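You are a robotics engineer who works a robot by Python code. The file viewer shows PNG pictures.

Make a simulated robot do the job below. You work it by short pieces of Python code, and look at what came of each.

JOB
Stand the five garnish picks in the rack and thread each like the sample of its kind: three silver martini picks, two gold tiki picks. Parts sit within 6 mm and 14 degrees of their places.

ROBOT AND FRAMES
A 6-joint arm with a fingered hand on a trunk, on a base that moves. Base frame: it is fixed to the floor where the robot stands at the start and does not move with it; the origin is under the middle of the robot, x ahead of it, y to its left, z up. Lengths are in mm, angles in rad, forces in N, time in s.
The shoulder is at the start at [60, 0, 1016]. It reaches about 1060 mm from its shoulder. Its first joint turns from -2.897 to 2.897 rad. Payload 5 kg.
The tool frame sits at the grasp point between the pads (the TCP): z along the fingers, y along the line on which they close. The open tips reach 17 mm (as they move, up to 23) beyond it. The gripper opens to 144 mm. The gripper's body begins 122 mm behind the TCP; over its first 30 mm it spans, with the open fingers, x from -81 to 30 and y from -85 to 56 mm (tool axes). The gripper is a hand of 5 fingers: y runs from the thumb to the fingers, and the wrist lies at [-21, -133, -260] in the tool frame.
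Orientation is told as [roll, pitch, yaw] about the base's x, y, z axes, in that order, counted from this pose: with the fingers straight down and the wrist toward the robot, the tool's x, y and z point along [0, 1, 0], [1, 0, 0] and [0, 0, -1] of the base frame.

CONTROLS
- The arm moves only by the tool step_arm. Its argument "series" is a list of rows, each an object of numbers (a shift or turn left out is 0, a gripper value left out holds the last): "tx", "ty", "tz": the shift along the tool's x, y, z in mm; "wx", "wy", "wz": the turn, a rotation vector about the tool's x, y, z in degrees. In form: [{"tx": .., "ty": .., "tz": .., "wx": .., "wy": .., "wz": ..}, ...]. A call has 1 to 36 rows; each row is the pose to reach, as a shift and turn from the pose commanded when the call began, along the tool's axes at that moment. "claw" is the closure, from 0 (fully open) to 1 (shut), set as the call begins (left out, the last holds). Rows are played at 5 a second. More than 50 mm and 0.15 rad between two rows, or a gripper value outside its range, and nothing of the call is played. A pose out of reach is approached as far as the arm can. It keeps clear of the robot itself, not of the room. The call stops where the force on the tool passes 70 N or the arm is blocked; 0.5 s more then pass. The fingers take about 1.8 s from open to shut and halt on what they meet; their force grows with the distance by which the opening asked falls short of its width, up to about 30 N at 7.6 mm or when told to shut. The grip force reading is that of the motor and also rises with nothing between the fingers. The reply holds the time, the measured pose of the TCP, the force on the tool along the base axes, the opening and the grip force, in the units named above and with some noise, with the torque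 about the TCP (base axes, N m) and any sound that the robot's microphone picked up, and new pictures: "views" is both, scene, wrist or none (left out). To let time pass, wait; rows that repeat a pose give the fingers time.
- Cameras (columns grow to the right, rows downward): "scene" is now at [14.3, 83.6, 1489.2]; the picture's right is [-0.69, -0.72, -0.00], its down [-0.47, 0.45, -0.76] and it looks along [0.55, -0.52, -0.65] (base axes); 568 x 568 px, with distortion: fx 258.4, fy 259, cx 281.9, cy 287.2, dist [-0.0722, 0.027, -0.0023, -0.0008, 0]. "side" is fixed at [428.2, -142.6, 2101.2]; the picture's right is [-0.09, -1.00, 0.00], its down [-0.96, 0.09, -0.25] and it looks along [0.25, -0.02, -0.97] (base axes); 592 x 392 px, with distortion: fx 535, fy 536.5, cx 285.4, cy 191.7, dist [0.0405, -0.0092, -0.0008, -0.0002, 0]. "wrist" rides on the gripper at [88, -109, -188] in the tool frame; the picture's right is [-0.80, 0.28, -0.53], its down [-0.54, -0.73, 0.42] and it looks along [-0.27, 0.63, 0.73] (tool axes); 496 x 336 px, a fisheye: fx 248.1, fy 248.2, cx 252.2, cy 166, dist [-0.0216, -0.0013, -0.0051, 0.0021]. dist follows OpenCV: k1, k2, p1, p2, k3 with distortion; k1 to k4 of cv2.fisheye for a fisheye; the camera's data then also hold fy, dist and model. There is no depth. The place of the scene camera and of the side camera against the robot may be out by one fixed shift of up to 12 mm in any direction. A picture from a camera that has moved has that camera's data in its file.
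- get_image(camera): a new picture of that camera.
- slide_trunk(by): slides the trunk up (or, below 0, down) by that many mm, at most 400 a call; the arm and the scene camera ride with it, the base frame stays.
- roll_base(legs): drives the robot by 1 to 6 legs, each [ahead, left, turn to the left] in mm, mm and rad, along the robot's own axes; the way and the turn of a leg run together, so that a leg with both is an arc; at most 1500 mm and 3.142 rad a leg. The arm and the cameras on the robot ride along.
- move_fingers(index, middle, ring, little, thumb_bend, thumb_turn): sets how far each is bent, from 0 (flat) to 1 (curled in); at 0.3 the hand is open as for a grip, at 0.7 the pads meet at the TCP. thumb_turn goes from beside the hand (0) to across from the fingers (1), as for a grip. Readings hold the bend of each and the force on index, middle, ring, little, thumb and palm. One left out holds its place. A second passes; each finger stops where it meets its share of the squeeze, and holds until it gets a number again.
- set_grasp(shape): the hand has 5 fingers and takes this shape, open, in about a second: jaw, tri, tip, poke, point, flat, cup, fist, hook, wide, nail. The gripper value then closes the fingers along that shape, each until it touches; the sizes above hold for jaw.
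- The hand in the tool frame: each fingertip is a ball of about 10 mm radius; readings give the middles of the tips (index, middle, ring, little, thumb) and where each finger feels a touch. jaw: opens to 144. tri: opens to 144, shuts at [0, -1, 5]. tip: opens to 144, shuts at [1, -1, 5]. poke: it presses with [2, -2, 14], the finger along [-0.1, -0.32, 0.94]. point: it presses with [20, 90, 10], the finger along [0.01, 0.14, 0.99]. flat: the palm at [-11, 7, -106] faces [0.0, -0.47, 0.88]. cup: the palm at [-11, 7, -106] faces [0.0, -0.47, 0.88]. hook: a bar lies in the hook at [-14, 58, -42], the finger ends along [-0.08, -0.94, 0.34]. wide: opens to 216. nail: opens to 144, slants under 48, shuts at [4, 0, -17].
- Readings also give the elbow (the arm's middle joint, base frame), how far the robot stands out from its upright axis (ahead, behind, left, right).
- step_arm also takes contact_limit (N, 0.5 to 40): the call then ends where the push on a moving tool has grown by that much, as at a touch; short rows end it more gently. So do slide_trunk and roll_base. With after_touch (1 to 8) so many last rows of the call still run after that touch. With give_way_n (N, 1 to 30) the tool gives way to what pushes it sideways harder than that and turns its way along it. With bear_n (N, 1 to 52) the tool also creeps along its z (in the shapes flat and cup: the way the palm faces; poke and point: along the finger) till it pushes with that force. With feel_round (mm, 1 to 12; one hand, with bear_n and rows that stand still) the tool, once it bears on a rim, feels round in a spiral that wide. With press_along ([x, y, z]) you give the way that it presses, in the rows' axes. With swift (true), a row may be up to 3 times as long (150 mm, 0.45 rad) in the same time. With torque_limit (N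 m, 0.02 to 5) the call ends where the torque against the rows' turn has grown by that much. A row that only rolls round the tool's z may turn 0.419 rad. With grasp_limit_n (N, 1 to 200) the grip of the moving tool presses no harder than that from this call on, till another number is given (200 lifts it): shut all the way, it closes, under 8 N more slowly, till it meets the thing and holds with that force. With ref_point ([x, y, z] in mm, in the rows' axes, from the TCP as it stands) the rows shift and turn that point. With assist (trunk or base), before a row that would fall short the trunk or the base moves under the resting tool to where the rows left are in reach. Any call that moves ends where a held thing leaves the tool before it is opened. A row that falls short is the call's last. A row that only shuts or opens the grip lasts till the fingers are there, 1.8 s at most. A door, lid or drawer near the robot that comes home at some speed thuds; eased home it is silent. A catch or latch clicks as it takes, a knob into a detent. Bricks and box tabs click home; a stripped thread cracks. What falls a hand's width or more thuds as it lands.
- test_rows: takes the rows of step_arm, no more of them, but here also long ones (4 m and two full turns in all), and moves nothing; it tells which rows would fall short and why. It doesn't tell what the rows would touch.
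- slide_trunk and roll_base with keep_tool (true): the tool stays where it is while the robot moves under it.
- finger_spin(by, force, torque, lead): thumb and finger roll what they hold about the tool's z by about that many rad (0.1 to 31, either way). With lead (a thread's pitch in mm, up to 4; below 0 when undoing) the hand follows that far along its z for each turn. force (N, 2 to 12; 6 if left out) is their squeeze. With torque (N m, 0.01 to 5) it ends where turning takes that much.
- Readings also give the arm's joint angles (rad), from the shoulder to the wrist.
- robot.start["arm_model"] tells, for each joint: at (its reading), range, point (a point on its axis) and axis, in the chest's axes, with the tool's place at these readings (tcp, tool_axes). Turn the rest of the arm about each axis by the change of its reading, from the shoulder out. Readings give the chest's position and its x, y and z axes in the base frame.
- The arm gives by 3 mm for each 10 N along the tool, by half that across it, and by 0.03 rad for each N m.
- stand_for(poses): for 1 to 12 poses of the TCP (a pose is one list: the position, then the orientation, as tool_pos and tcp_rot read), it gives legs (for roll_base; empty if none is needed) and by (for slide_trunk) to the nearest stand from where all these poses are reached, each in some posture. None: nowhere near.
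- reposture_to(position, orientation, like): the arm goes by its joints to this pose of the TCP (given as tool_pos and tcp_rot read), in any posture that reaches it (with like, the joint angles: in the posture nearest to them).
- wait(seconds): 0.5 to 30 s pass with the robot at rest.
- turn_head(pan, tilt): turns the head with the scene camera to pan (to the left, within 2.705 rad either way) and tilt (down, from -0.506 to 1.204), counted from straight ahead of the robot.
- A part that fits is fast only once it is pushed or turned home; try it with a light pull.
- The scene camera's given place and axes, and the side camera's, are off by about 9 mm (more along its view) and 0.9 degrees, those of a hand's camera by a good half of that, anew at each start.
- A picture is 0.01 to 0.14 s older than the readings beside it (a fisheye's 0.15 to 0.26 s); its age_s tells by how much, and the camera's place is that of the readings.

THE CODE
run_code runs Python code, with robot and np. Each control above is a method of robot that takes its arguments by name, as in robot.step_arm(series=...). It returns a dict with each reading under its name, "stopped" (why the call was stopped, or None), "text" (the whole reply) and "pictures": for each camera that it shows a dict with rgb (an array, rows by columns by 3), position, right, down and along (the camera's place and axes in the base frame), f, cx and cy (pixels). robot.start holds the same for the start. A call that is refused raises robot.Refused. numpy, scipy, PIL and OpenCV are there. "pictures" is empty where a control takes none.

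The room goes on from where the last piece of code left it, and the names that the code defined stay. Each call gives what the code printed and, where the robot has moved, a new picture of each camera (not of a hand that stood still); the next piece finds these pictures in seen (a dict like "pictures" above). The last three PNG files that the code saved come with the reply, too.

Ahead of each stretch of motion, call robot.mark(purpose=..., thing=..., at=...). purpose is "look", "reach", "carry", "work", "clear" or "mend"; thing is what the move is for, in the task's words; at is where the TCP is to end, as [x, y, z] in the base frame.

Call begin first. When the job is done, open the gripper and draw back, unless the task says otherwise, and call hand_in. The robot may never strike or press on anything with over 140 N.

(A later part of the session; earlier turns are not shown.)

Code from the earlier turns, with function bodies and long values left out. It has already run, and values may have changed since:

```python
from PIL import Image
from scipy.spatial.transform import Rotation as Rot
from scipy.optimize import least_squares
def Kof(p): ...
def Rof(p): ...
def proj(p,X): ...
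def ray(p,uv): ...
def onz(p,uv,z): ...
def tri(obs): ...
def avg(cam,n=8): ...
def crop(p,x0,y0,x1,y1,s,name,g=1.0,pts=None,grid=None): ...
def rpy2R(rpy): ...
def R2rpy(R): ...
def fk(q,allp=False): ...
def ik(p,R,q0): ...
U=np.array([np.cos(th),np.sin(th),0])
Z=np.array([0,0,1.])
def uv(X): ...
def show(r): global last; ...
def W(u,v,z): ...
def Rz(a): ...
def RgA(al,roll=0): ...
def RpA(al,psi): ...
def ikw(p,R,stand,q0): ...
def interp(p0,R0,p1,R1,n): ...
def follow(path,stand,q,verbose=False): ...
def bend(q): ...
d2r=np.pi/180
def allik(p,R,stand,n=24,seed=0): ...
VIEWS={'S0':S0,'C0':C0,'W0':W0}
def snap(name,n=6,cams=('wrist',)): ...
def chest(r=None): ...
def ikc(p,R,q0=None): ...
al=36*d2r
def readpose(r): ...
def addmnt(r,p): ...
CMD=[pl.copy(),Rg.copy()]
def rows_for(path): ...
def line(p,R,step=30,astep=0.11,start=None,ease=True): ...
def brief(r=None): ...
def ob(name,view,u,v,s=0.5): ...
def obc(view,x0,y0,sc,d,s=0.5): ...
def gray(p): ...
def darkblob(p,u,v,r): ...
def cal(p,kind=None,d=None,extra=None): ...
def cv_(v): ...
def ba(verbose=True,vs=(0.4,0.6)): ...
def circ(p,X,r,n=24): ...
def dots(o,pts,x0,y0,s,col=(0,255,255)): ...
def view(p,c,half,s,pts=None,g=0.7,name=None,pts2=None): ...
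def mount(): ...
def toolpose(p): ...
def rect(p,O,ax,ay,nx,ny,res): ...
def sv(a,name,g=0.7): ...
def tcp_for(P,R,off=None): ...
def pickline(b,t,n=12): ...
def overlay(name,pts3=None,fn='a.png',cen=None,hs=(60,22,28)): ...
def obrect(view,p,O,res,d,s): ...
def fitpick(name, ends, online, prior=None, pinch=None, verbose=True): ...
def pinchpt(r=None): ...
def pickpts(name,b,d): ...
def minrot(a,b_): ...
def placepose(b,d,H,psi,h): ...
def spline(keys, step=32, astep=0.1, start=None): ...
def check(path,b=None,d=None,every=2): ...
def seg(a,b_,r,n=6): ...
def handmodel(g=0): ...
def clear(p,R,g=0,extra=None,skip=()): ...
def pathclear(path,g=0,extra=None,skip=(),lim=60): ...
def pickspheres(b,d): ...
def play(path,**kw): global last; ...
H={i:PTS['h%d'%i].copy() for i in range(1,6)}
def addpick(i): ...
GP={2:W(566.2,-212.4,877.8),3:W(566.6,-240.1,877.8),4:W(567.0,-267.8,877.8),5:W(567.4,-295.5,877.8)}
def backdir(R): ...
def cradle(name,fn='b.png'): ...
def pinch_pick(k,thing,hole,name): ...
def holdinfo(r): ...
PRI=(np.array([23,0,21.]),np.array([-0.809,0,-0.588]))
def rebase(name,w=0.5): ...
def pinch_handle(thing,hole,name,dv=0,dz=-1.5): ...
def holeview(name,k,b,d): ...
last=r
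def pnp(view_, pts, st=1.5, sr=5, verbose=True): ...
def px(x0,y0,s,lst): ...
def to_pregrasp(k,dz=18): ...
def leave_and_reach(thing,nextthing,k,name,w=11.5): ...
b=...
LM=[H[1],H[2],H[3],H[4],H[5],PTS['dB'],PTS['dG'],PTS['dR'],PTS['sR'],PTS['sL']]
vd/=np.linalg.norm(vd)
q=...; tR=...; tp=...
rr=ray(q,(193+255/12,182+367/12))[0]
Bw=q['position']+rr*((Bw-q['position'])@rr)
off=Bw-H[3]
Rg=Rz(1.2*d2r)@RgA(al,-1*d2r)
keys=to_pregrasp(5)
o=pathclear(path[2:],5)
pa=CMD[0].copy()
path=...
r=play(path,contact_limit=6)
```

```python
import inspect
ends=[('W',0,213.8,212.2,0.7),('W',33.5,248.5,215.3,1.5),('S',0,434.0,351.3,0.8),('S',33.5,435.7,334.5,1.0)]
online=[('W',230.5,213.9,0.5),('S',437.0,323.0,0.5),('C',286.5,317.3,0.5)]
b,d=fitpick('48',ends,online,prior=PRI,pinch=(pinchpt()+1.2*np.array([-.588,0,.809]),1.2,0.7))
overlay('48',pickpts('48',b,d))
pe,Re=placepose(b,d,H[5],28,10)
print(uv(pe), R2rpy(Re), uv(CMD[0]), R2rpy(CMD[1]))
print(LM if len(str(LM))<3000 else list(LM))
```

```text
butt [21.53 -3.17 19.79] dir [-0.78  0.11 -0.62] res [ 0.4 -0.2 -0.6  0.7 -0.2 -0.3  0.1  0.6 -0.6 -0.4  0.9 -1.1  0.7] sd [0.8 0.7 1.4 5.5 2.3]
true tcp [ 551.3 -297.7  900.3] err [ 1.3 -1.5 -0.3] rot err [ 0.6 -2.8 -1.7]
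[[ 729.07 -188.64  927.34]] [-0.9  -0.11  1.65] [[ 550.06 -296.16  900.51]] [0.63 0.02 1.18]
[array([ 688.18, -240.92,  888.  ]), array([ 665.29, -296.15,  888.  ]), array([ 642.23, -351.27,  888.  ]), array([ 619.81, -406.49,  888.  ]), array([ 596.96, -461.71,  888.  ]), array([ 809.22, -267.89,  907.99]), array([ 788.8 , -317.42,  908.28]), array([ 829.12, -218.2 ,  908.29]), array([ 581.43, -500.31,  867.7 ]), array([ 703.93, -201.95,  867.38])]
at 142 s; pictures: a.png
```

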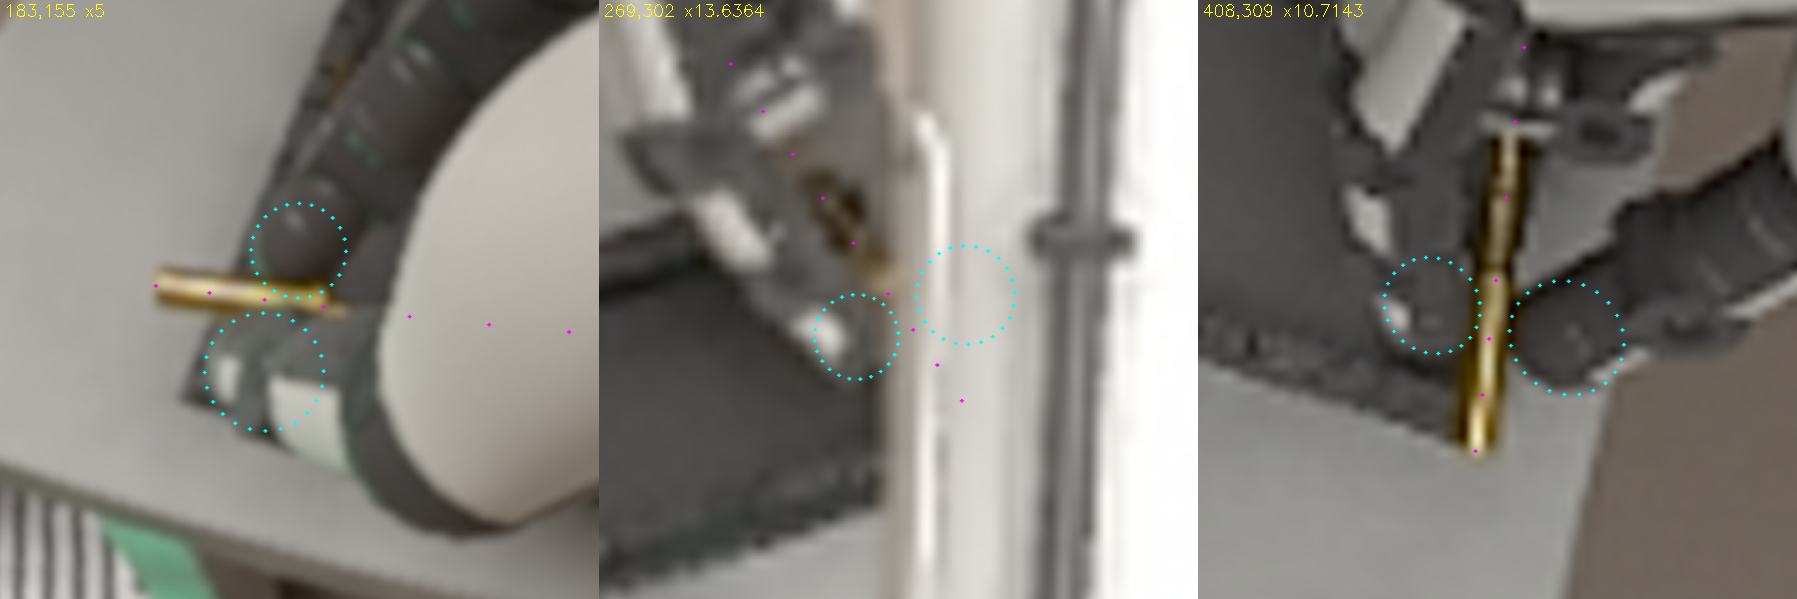

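```python
for psi in (20,28,35):
    pe,Re=placepose(b,d,H[5],psi,10)
    R0=CMD[1]; 
    def Rm(t): return R0@Rot.from_rotvec(t*Rot.from_matrix(R0.T@Re).as_rotvec()).as_matrix()
    keys=[(CMD[0]+[0,0,35],Rm(0.08)),(W(640,-245,965),Rm(0.65)),(pe+backdir(Re)*22+[0,0,18],Re),(pe,Re)]
    path=spline(keys)
    print('psi',psi); check(path,b,d,every=4); pathclear(path,0,pickspheres(b,d))
```

```text
psi 20
0 tcp [ 550. -296.  909.] butt [ 521. -300.  905.] cam [ 587. -401. 1115.] wrist [ 718. -423. 1112.] [ 0.83  0.63  1.45 -1.93 -2.31  2.13]
4 tcp [ 563. -289.  951.] butt [ 537. -293.  937.] cam [ 534. -412. 1149.] wrist [ 660. -430. 1189.] [ 0.89  0.41  1.58 -1.93 -2.15  1.77]
8 tcp [ 610. -263.  963.] butt [ 591. -266.  941.] cam [ 520. -406. 1126.] wrist [ 623. -424. 1208.] [ 0.91  0.3   1.69 -1.87 -1.93  1.36]
12 tcp [ 656. -233.  964.] butt [ 648. -235.  935.] cam [ 521. -396. 1065.] wrist [ 586. -419. 1178.] [ 0.94  0.24  1.85 -1.72 -1.73  0.85]
16 tcp [ 708. -198.  946.] butt [ 710. -197.  917.] cam [ 556. -373.  982.] wrist [ 580. -406. 1108.] [ 0.92  0.31  1.95 -1.49 -1.63  0.34]
18 tcp [ 729. -188.  927.] butt [ 731. -188.  898.] cam [ 577. -363.  963.] wrist [ 601. -396. 1090.] [ 0.88  0.37  1.92 -1.48 -1.58  0.31]
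rows 19 ik worst 0.0 margin [1.91 1.43 0.6  0.93 0.54 0.87]
clearance {'pick4': (28, 18), 'rack': (9, 18), 'table': (26, 0)}
psi 28
0 tcp [ 550. -296.  909.] butt [ 521. -300.  905.] cam [ 587. -402. 1114.] wrist [ 719. -423. 1112.] [ 0.83  0.63  1.45 -1.93 -2.32  2.13]
4 tcp [ 563. -289.  951.] butt [ 537. -294.  938.] cam [ 539. -417. 1146.] wrist [ 665. -431. 1186.] [ 0.88  0.43  1.56 -1.9  -2.19  1.78]
8 tcp [ 609. -263.  963.] butt [ 591. -267.  941.] cam [ 531. -416. 1122.] wrist [ 636. -429. 1203.] [ 0.9   0.35  1.65 -1.83 -2.01  1.36]
12 tcp [ 657. -235.  964.] butt [ 649. -237.  935.] cam [ 541. -413. 1063.] wrist [ 609. -431. 1175.] [ 0.93  0.31  1.76 -1.69 -1.86  0.87]
16 tcp [ 709. -201.  946.] butt [ 711. -200.  917.] cam [ 583. -396.  982.] wrist [ 611. -425. 1108.] [ 0.92  0.4   1.83 -1.5  -1.78  0.4 ]
18 tcp [ 729. -189.  927.] butt [ 731. -188.  898.] cam [ 603. -383.  963.] wrist [ 631. -412. 1090.] [ 0.88  0.45  1.79 -1.5  -1.73  0.37]
rows 19 ik worst 0.0 margin [1.91 1.43 0.73 0.93 0.53 0.87]
clearance {'pick4': (32, 18), 'rack': (10, 18), 'table': (26, 0)}
psi 35
0 tcp [ 550. -296.  908.] butt [ 521. -300.  904.] cam [ 588. -402. 1114.] wrist [ 719. -423. 1111.] [ 0.83  0.64  1.45 -1.93 -2.32  2.14]
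4 tcp [ 561. -290.  950.] butt [ 535. -295.  937.] cam [ 545. -420. 1144.] wrist [ 673. -432. 1181.] [ 0.88  0.46  1.54 -1.89 -2.24  1.8 ]
8 tcp [ 603. -266.  962.] butt [ 584. -271.  941.] cam [ 541. -424. 1124.] wrist [ 650. -432. 1199.] [ 0.9   0.39  1.6  -1.81 -2.11  1.42]
12 tcp [ 650. -240.  965.] butt [ 639. -243.  937.] cam [ 556. -424. 1074.] wrist [ 635. -436. 1181.] [ 0.92  0.37  1.67 -1.7  -1.99  1.  ]
16 tcp [ 697. -213.  952.] butt [ 698. -212.  922.] cam [ 595. -420.  993.] wrist [ 630. -444. 1119.] [ 0.93  0.45  1.73 -1.52 -1.94  0.5 ]
19 tcp [ 729. -189.  927.] butt [ 731. -188.  898.] cam [ 628. -397.  963.] wrist [ 659. -422. 1090.] [ 0.87  0.52  1.68 -1.51 -1.87  0.43]
rows 20 ik worst 0.0 margin [1.92 1.42 0.84 0.93 0.52 0.87]
clearance {'pick4': (35, 19), 'rack': (9, 19), 'table': (26, 0)}
at 142 s; pictures: none, as the robot has not moved
```

```python
pe,Re=placepose(b,d,H[5],25,10)
R0=CMD[1].copy()
def Rm(t): return R0@Rot.from_rotvec(t*Rot.from_matrix(R0.T@Re).as_rotvec()).as_matrix()
keys=[(CMD[0]+[0,0,35],Rm(0.08)),(W(640,-245,965),Rm(0.65)),(pe+backdir(Re)*22+[0,0,18],Re),(pe,Re)]
path=spline(keys)
robot.mark(purpose='carry',thing='second gold tiki pick',at=[float(x) for x in pe-[0,0,20]])
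r=play(path); brief(r); holdinfo(r)
snap('49',6,('wrist','scene','side')); holeview('49',5,b,d)
pw=cal(VIEWS['W49'])
Image.fromarray(np.clip(VIEWS['W49']['rgb'],0,255).astype(np.uint8)).resize((1488,1008),Image.BICUBIC).save('b.png')
print(np.round(proj(pw,np.array(LM)),1))
```

```text
t 146.7 uvz [ 730.4 -189.4  927.5] cmd [ 729.  -188.5  927.3] F [-0.3, 0.1, 0.1] w 5.0 gf 2.2 ff [2.1, 0.0, 0.0, 0.1, 2.0, 0.0] idx [2.0, 11.8, 6.4] thb [0.3, -14.7, 4.5] stop None
sep 26.6 touch [[0.0, 4.0, 6.3], [-0.2, -4.8, 6.5]] below by 1.5
true tcp err [ 2.  -0.3  1.5] butt-hole cam [ 2.  -0.3 11.5] enc [ 1.4 -0.8 10.2] tilt [0.1 0. ] view dir [0.57 0.82 0.  ]
[[250.9 137.1]
 [243.6 147.9]
 [234.  161.9]
 [221.1 181.5]
 [203.1 208.7]
 [262.4 190.7]
 [258.2 204.3]
 [266.2 179.1]
 [166.2 230.8]
 [244.9 130.4]]
at 147 s; pictures: scene, wrist, side, a.png, b.png
```

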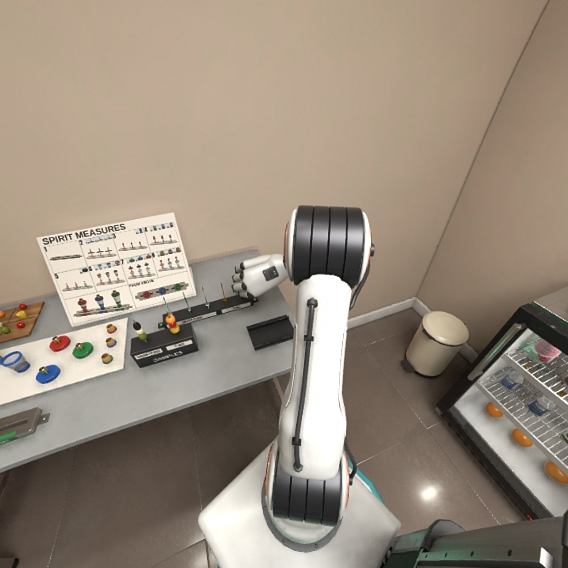

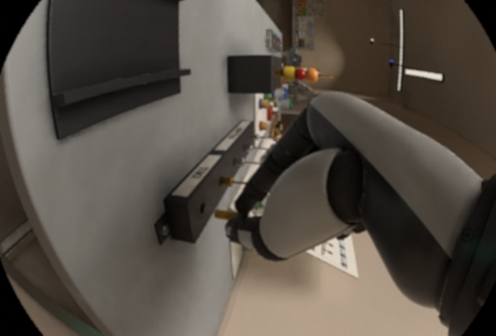

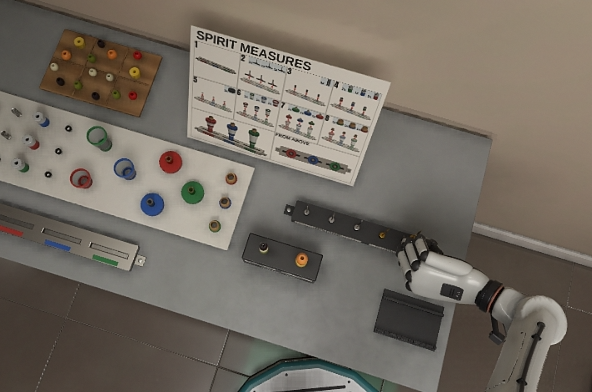

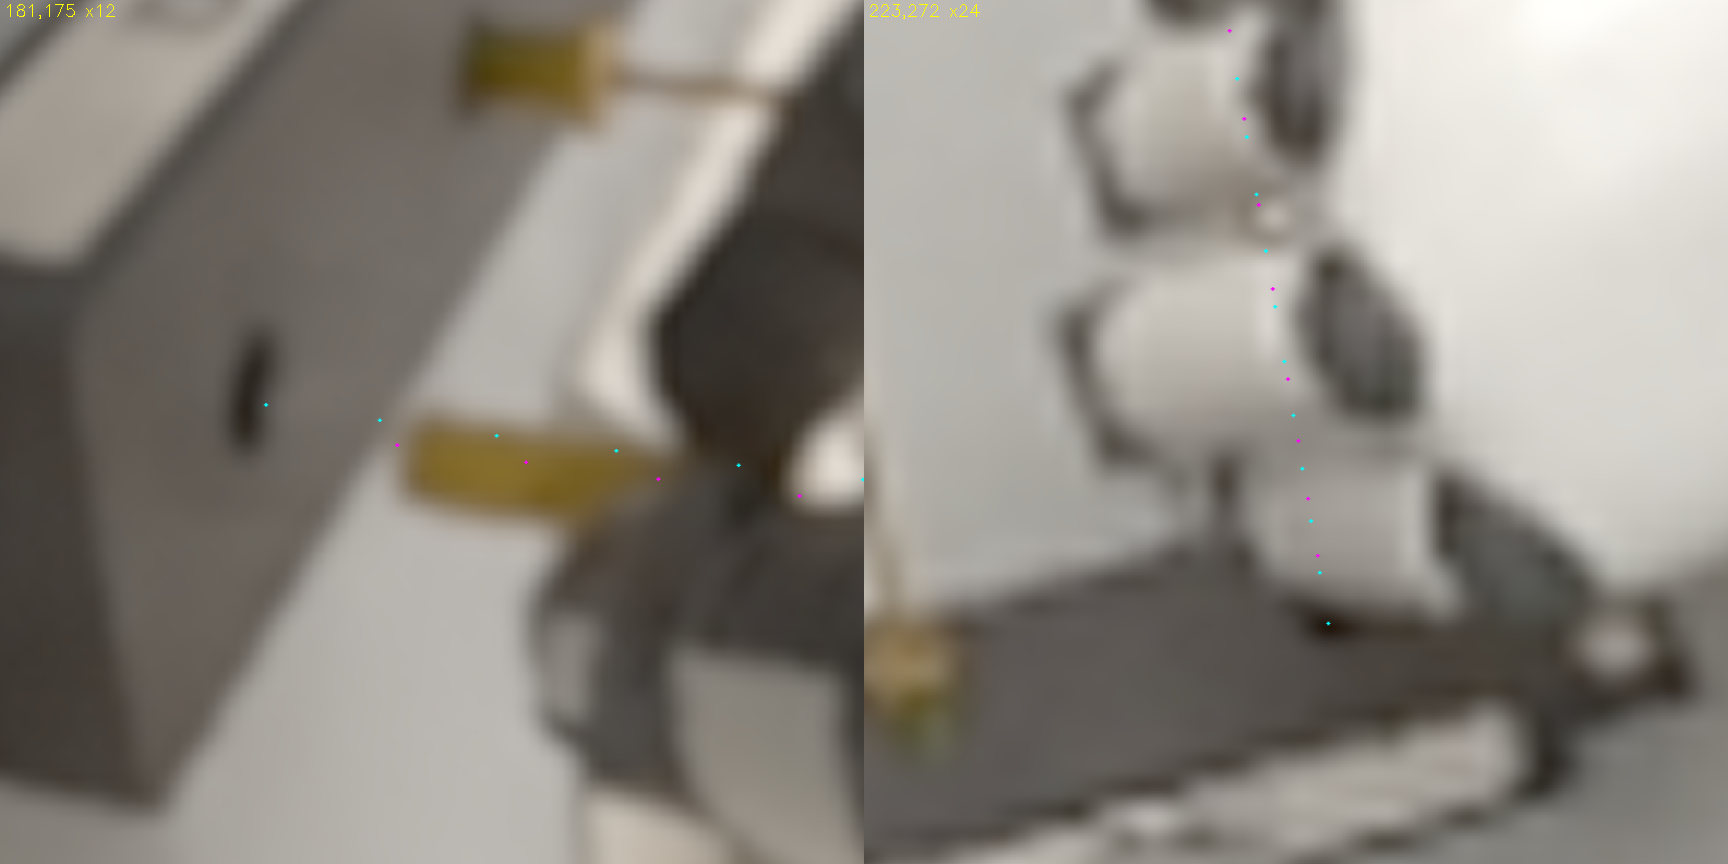

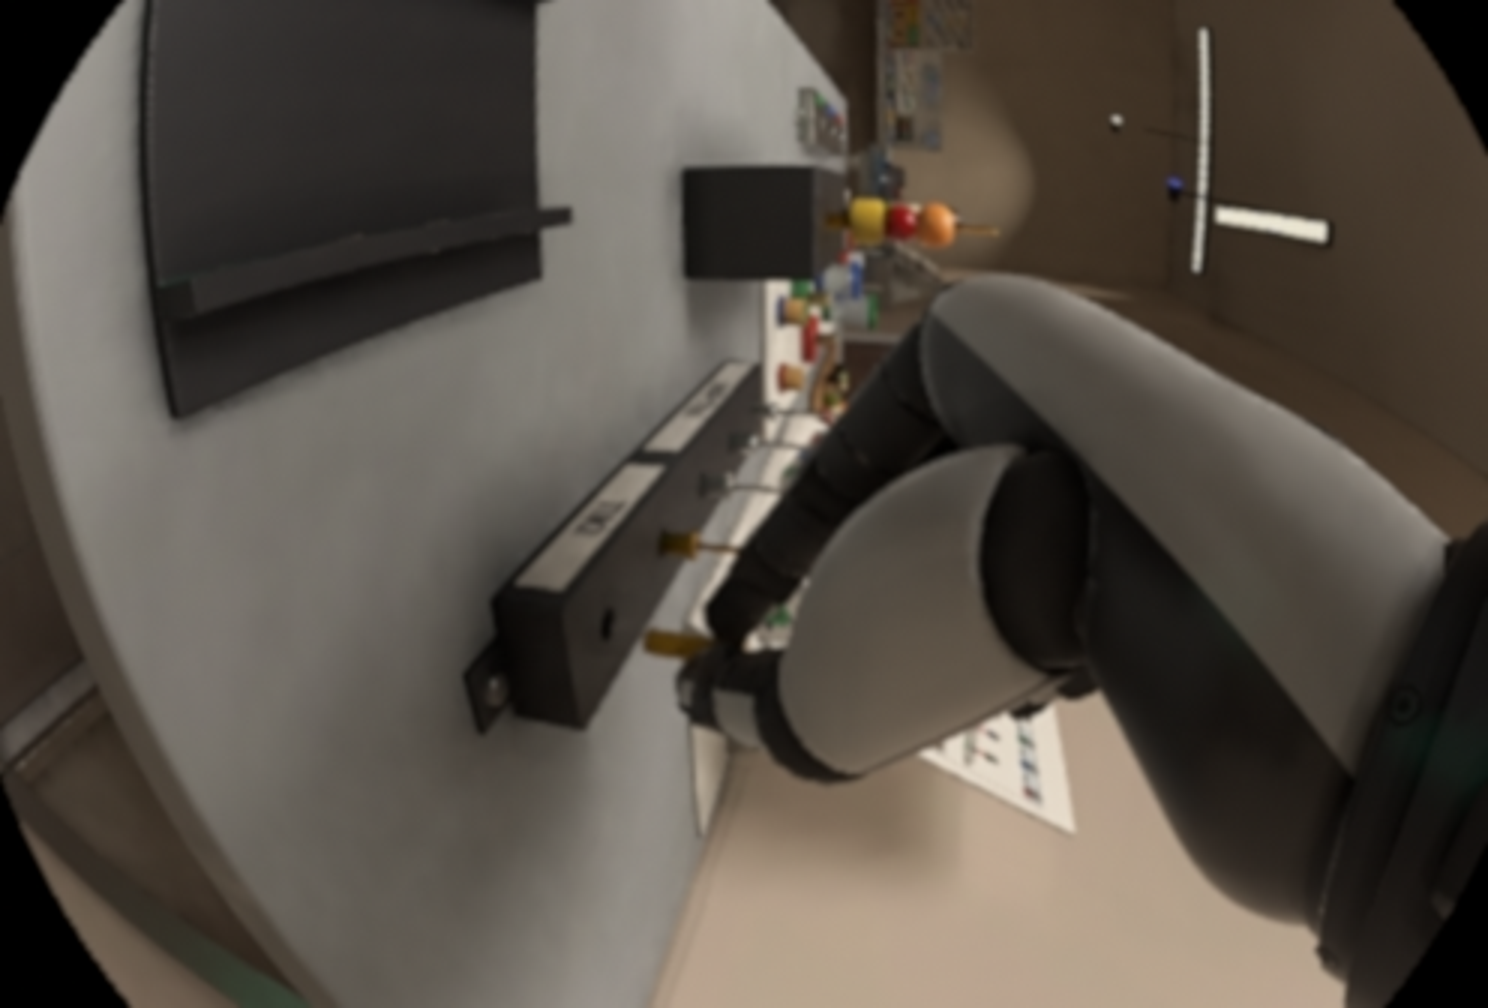

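```python
pw=cal(VIEWS['W49'])
a=view(pw,(175,215),45,10,pts=proj(pw,np.array(LM)),g=0.55)
s=cal(VIEWS['S49']); c=view(s,proj(s,H[5])[0],30,15,pts=proj(s,H[5]+np.outer(np.arange(0,120,10),Z)),pts2=proj(s,pickpts('49',b,d)))
Image.fromarray(np.hstack([a[:899,:899],c[:899,:899]])).save('a.png')
```

```text
at 147 s; pictures: a.png
```

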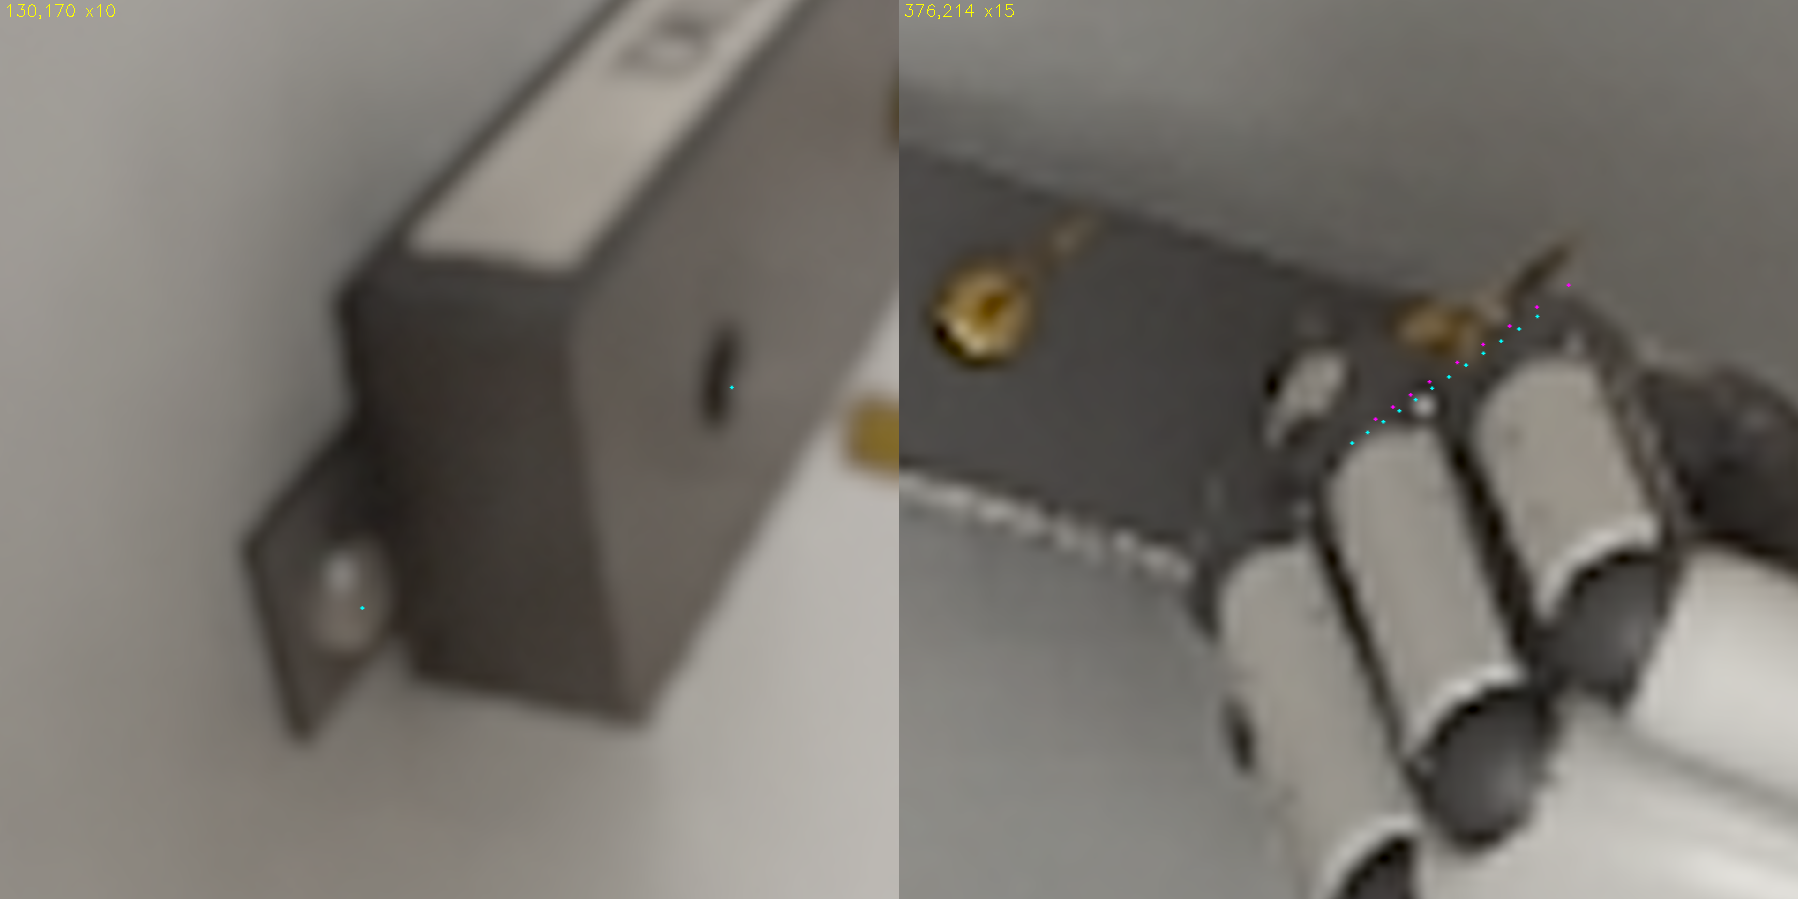

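```python
s=cal(VIEWS['S49'])
ax=np.vstack([H[i]+np.outer([0,12,90],Z) for i in (1,2,3,4,5)]+[np.array(LM[8:])])
tp,tR=toolpose(VIEWS['W49']); ft=np.array(last['fingertips'])
c=view(s,proj(s,H[4])[0]+[12,0],50,9,pts=proj(s,ax),pts2=np.vstack([proj(s,pickpts('49',b,d)),circ(s,tp+tR@ft[0],9.3),circ(s,tp+tR@ft[4],11)]))
s0=cal(VIEWS['S48']); c0=view(s0,proj(s0,H[4])[0]+[12,0],50,9,pts=proj(s0,ax))
Image.fromarray(np.hstack([c,c0])).save('a.png')
q,tp2,tR2=pnp('W49',px(130,170,10,[(H[5],720,376,0.3),(LM[8],349,596,0.6)])+px(181,175,12,[(H[4],465,68,0.6)]))
for s_,uu in ((0,(181+403/12,175+455/12)),):
    r_=ray(q,uu)[0]; dist=np.linalg.norm(tp+tR@b-cal(VIEWS['W49'])['position']); print(dist,uv(q['position']+r_*dist-H[5]))
print(uv(tp2+tR2@b-H[5]))
```

```text
pnp [ 0.6  0.7 -0.1 -1.4  2.3 -0.5] res [[-0.1, 0.0], [0.1, 0.0], [0.3, -0.1]] tcp shift [ 0.9 -0.3  1.2]
244.36964154386277 [[ 3.62 -0.88 13.3 ]]
[[ 2.88 -0.58 12.73]]
at 147 s; pictures: a.png
```

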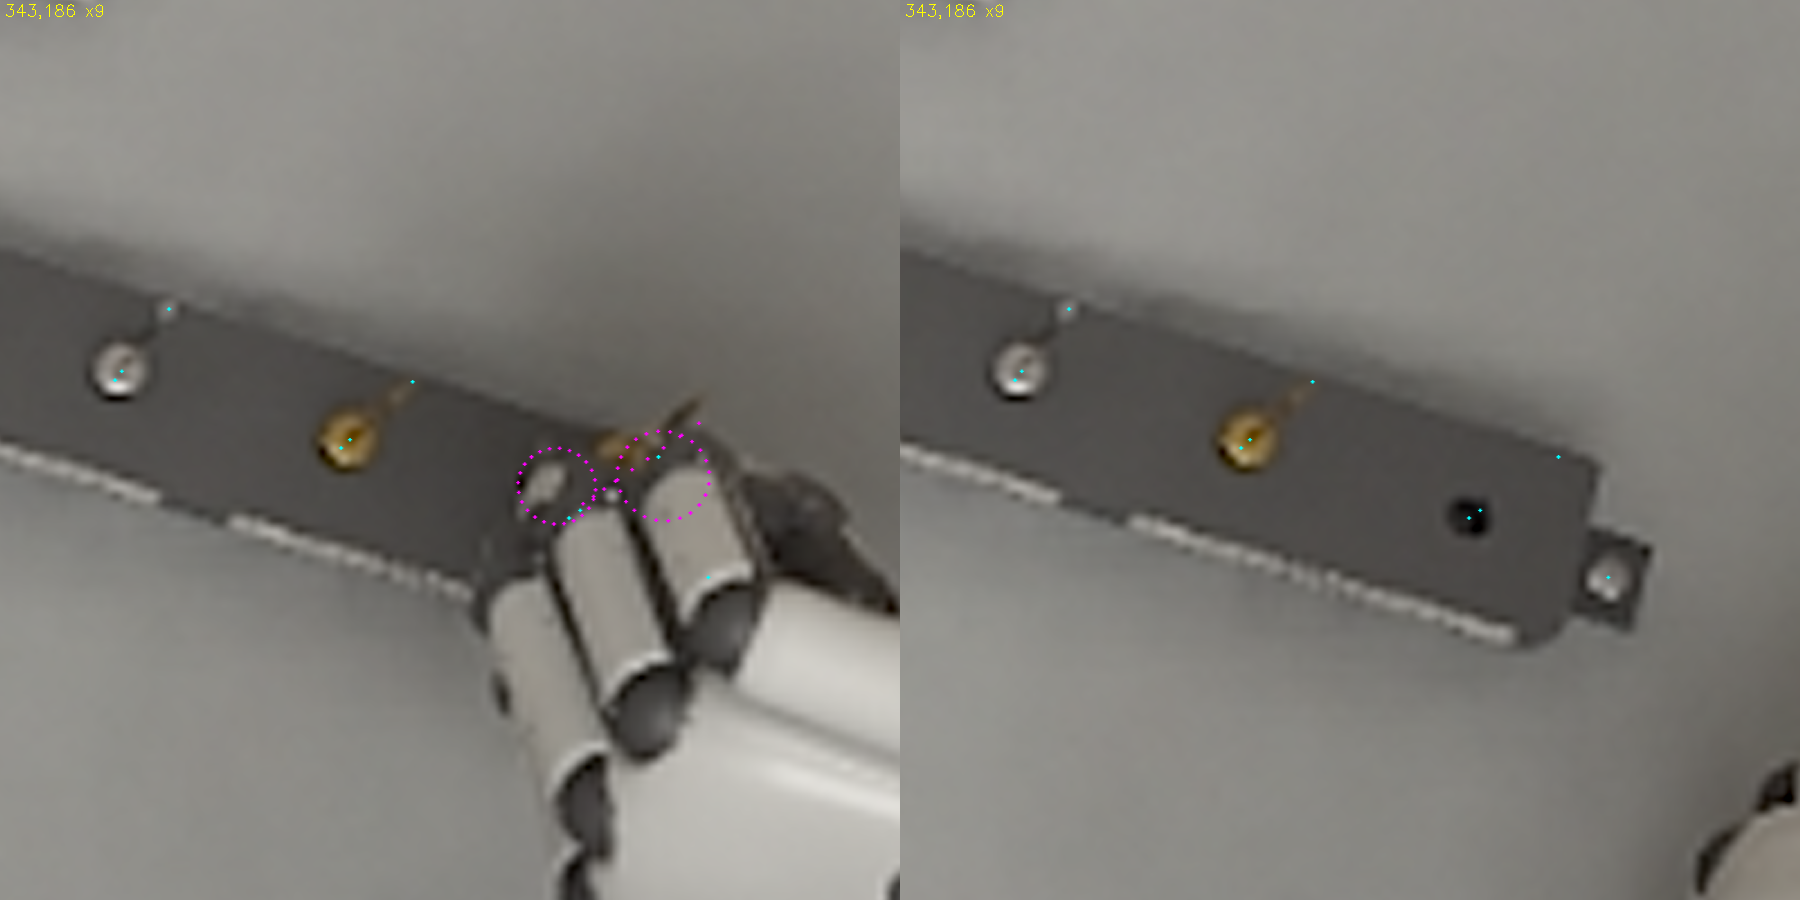

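```python
def snapn(name,cam,n):
    ps=[robot.get_image(camera=cam)['pictures'][cam] for i in range(n)]
    q=dict(ps[-1]); q['rgb']=np.mean([p['rgb'].astype(np.float32) for p in ps],0)
    for k in ('position','right','down','along'): q[k]=np.mean([p[k] for p in ps],0)
    q['read']={k:v for k,v in last.items() if k not in('pictures','text')}
    VIEWS[{'wrist':'W','scene':'C','side':'S'}[cam]+name]=q
snapn('49','side',8); snapn('49','scene',6)
s=cal(VIEWS['S49']); pc=cal(VIEWS['C49']); pw=cal(VIEWS['W49'])
PP=pickpts('49',b,d)
c=view(s,(412,238),15,30,pts=proj(s,H[5]+np.outer(np.arange(0,130,10),Z)),pts2=proj(s,PP),g=0.5)
c2=view(pc,proj(pc,H[5]+[0,0,90])[0],15,30,pts=proj(pc,H[5]+np.outer(np.arange(0,130,10),Z)),pts2=proj(pc,PP),g=0.9)
Image.fromarray(np.hstack([c,c2])).save('a.png')
view(pw,(235,215),30,15,pts2=proj(pw,PP),g=0.5,name='b.png');
```

```text
at 147 s; pictures: a.png, b.png
```

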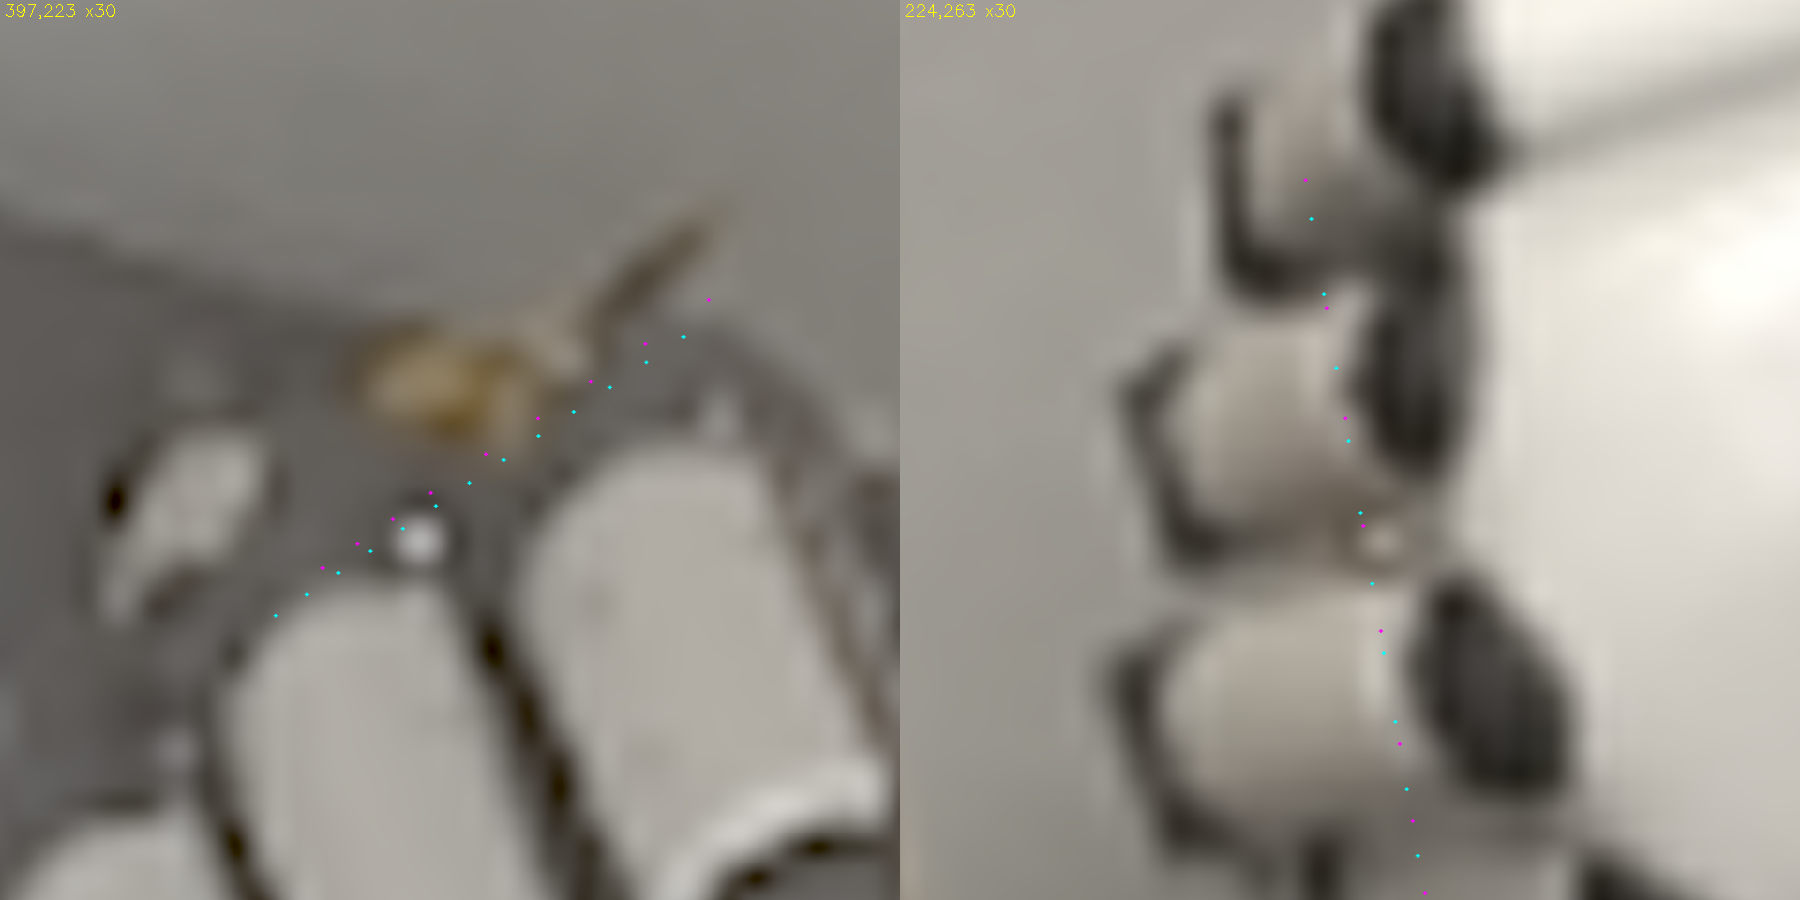

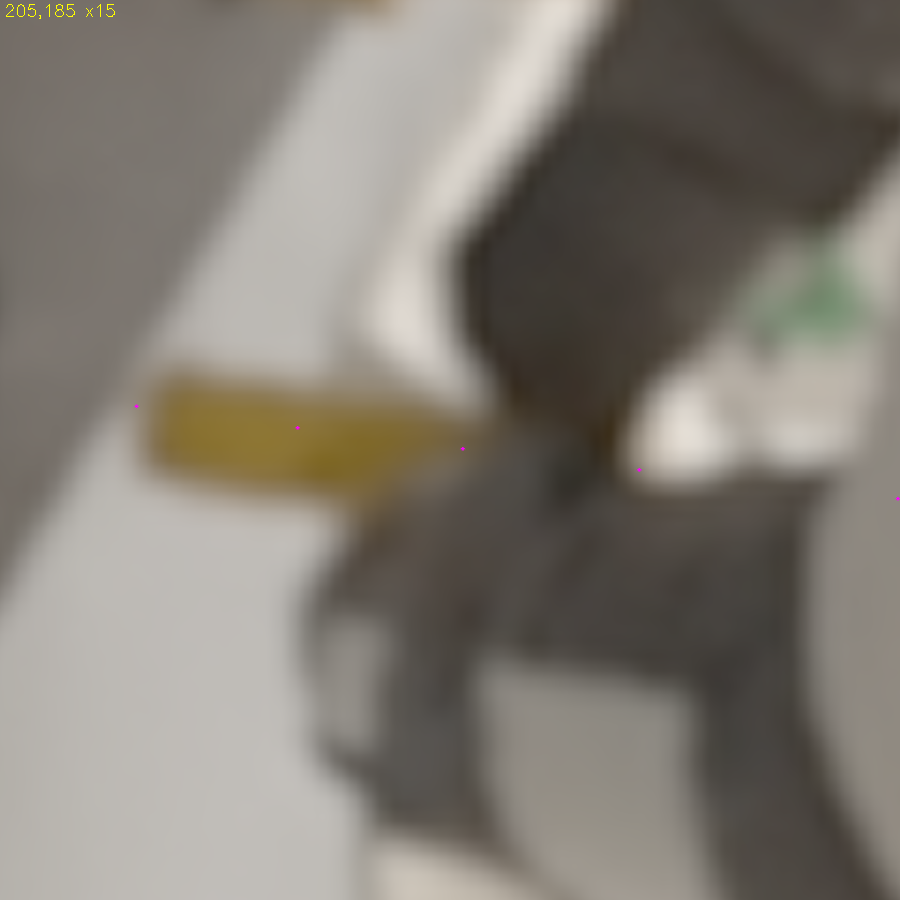

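```python
def fitworld(cams,ends,online,B0,sig=8):
    def un(x):
        D=np.array([x[3]/100,x[4]/100,1.]); return B0+x[:3],D/np.linalg.norm(D)
    def f(x):
        B,D=un(x); res=[]
        for k,s_,u_,v_,sg in ends: res+=list((proj(cams[k],B+s_*D)[0]-[u_,v_])/sg)
        for k,u_,v_,sg in online:
            p=cams[k]; n=np.cross(B-p['position'],D); n/=np.linalg.norm(n); res.append(ray(p,(u_,v_))[0]@n*p['f']/sg)
        return np.r_[res,x[:3]/sig,x[3:]/20]
    s_=least_squares(f,np.zeros(5)); B,D=un(s_.x)
    print('res',s_.fun[:-5].round(1),'sd',np.sqrt(np.diag(np.linalg.inv(s_.jac.T@s_.jac))).round(1)); return B,D
cams={'W':q,'S':s}
ends=[('W',0,205+146/15,185+418/15,0.4),('S',112,397+728/30,223+203/30,0.5),('S',33.5,397+450/30,223+418/30,0.6)]
online=[('W',205+300/15,185+445/15,0.3),('S',397+645/30,223+277/30,0.3)]
B,D=fitworld(cams,ends,online,tp2+tR2@b)
print('butt-hole',uv(B-H[5]).round(1),'lean',np.degrees(uv(D)[0][:2]).round(1))
print('in tool',tR2.T@(B-tp2),tR2.T@D, 'pinch',pinchpt())
w=pinchpt()-tR2.T@(B-tp2); dd=tR2.T@D; print('pinch off axis',w-dd*(w@dd),w@dd)
```

```text
res [ 0.   0.2  0.4  0.1 -0.7  1.  -0.   0.3] sd [1.5 0.9 0.7 1.7 1.5]
butt-hole [[ 4.8  0.7 12.9]] lean [ 2.1 -0.4]
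in tool [20.08 -2.8  21.48] [-0.8   0.09 -0.59] pinch [ 1.22 -0.34  5.53]
pinch off axis [ 0.95  0.26 -1.24] 24.766024632884747
at 147 s; pictures: none, as the robot has not moved
```

```python
b=tR2.T@(B-tp2); d=tR2.T@D
dv=-4.7*U[:3] if len(U)==3 else None
dv=W(-4.7,-0.6,-9)
r=play(interp(CMD[0],CMD[1],CMD[0]+dv,CMD[1],3)); brief(r); holdinfo(r)
snap('50',6,('wrist',)); snapn('50','side',6); snapn('50','scene',2)
s=cal(VIEWS['S50']); pw=cal(VIEWS['W50']); PP=pickpts('50',b,d)
tp,tR=toolpose(VIEWS['W50']); rp,rR=readpose(last); print('cam',uv(PP[0]-H[5]).round(1),'enc',uv(rp+rR@b-H[5]).round(1))
c=view(s,(410,240),15,30,pts=proj(s,H[5]+np.outer(np.arange(0,130,10),Z)),pts2=proj(s,PP),g=0.5)
a=view(pw,proj(pw,H[5])[0]+[-5,0],45,10,pts=proj(pw,np.vstack([H[5]+np.outer(np.arange(0,40,10),Z),LM[8],H[4]])),pts2=proj(pw,PP),g=0.55)
Image.fromarray(np.hstack([a,c])).save('a.png')
```

```text
t 147.8 uvz [ 724.8 -189.8  919.4] cmd [ 724.3 -189.1  918.3] F [0.4, -0.3, 0.5] w 4.8 gf 0.6 ff [1.0, 0.0, 0.1, 0.1, 1.0, 0.0] idx [1.5, 11.8, 6.2] thb [0.3, -14.7, 4.5] stop None
sep 26.6 touch [[-0.9, 4.3, 6.9], [-2.5, -5.0, 5.7]] below by 2.3
cam [[-2.4  1.2  0.5]] enc [[-2.3 -0.   2.2]]
at 148 s; pictures: scene, wrist, side, a.png
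```

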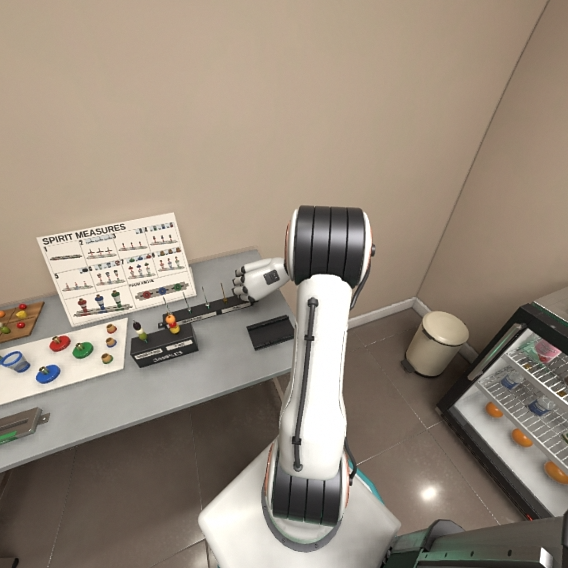

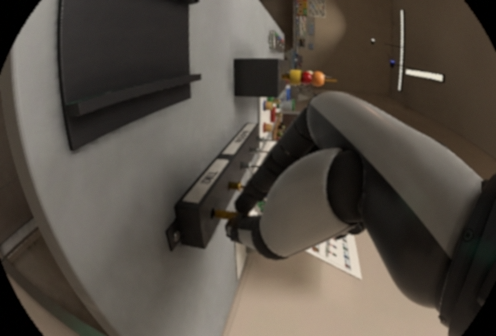

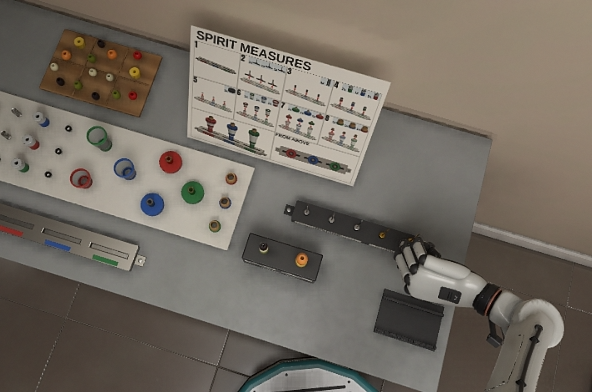

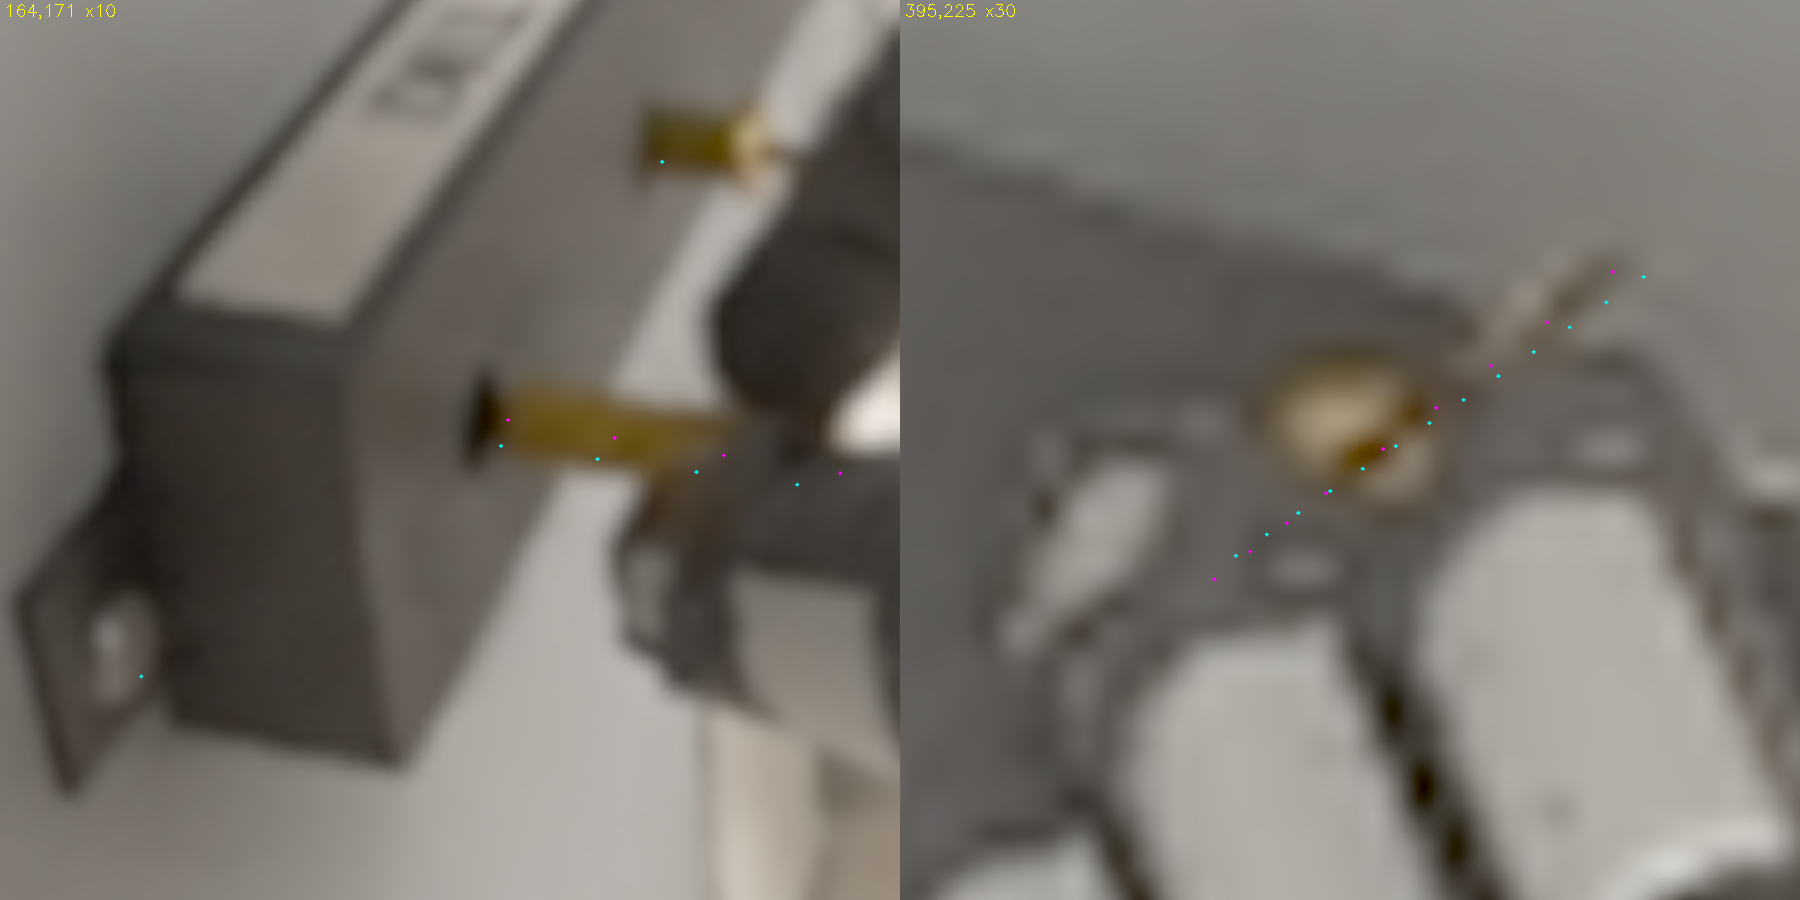

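```python
p0=CMD[0].copy(); R_=CMD[1].copy(); lat=W(-1.15,-1.65,0)
path=[(p0+lat,R_),(p0+lat-[0,0,1],R_),(p0+lat-[0,0,4.5],R_),(p0+lat-[0,0,8.5],R_),(p0+lat-[0,0,12.5],R_)]
r=play(path,contact_limit=1.8); brief(r); holdinfo(r)
snap('51',4,('wrist','side'))
s=cal(VIEWS['S51']); pw=cal(VIEWS['W51']); PP=pickpts('51',b,d)
c=view(s,(410,240),15,30,pts=proj(s,H[5]+np.outer(np.arange(0,130,10),Z)),pts2=proj(s,PP),g=0.5)
a=view(pw,proj(pw,H[5])[0]+[-5,0],45,10,pts=proj(pw,np.vstack([H[5]+np.outer(np.arange(0,40,10),Z),LM[8],H[4]])),pts2=proj(pw,PP),g=0.55)
Image.fromarray(np.hstack([a,c])).save('a.png')
```

```text
t 149.2 uvz [ 723.  -191.7  905.8] cmd [ 723.2 -190.8  905.8] F [-0.2, 1.5, -0.1] w 2.7 gf 0.1 ff [1.1, 0.0, 0.1, 0.1, 0.7, 0.1] idx [1.5, 11.8, 6.2] thb [-0.1, -13.6, 4.9] stop None
sep 25.5 touch [[0.3, 3.8, 7.6], [-4.3, -4.6, 5.0]] below by 2.2
at 149 s; pictures: scene, wrist, side, a.png
```

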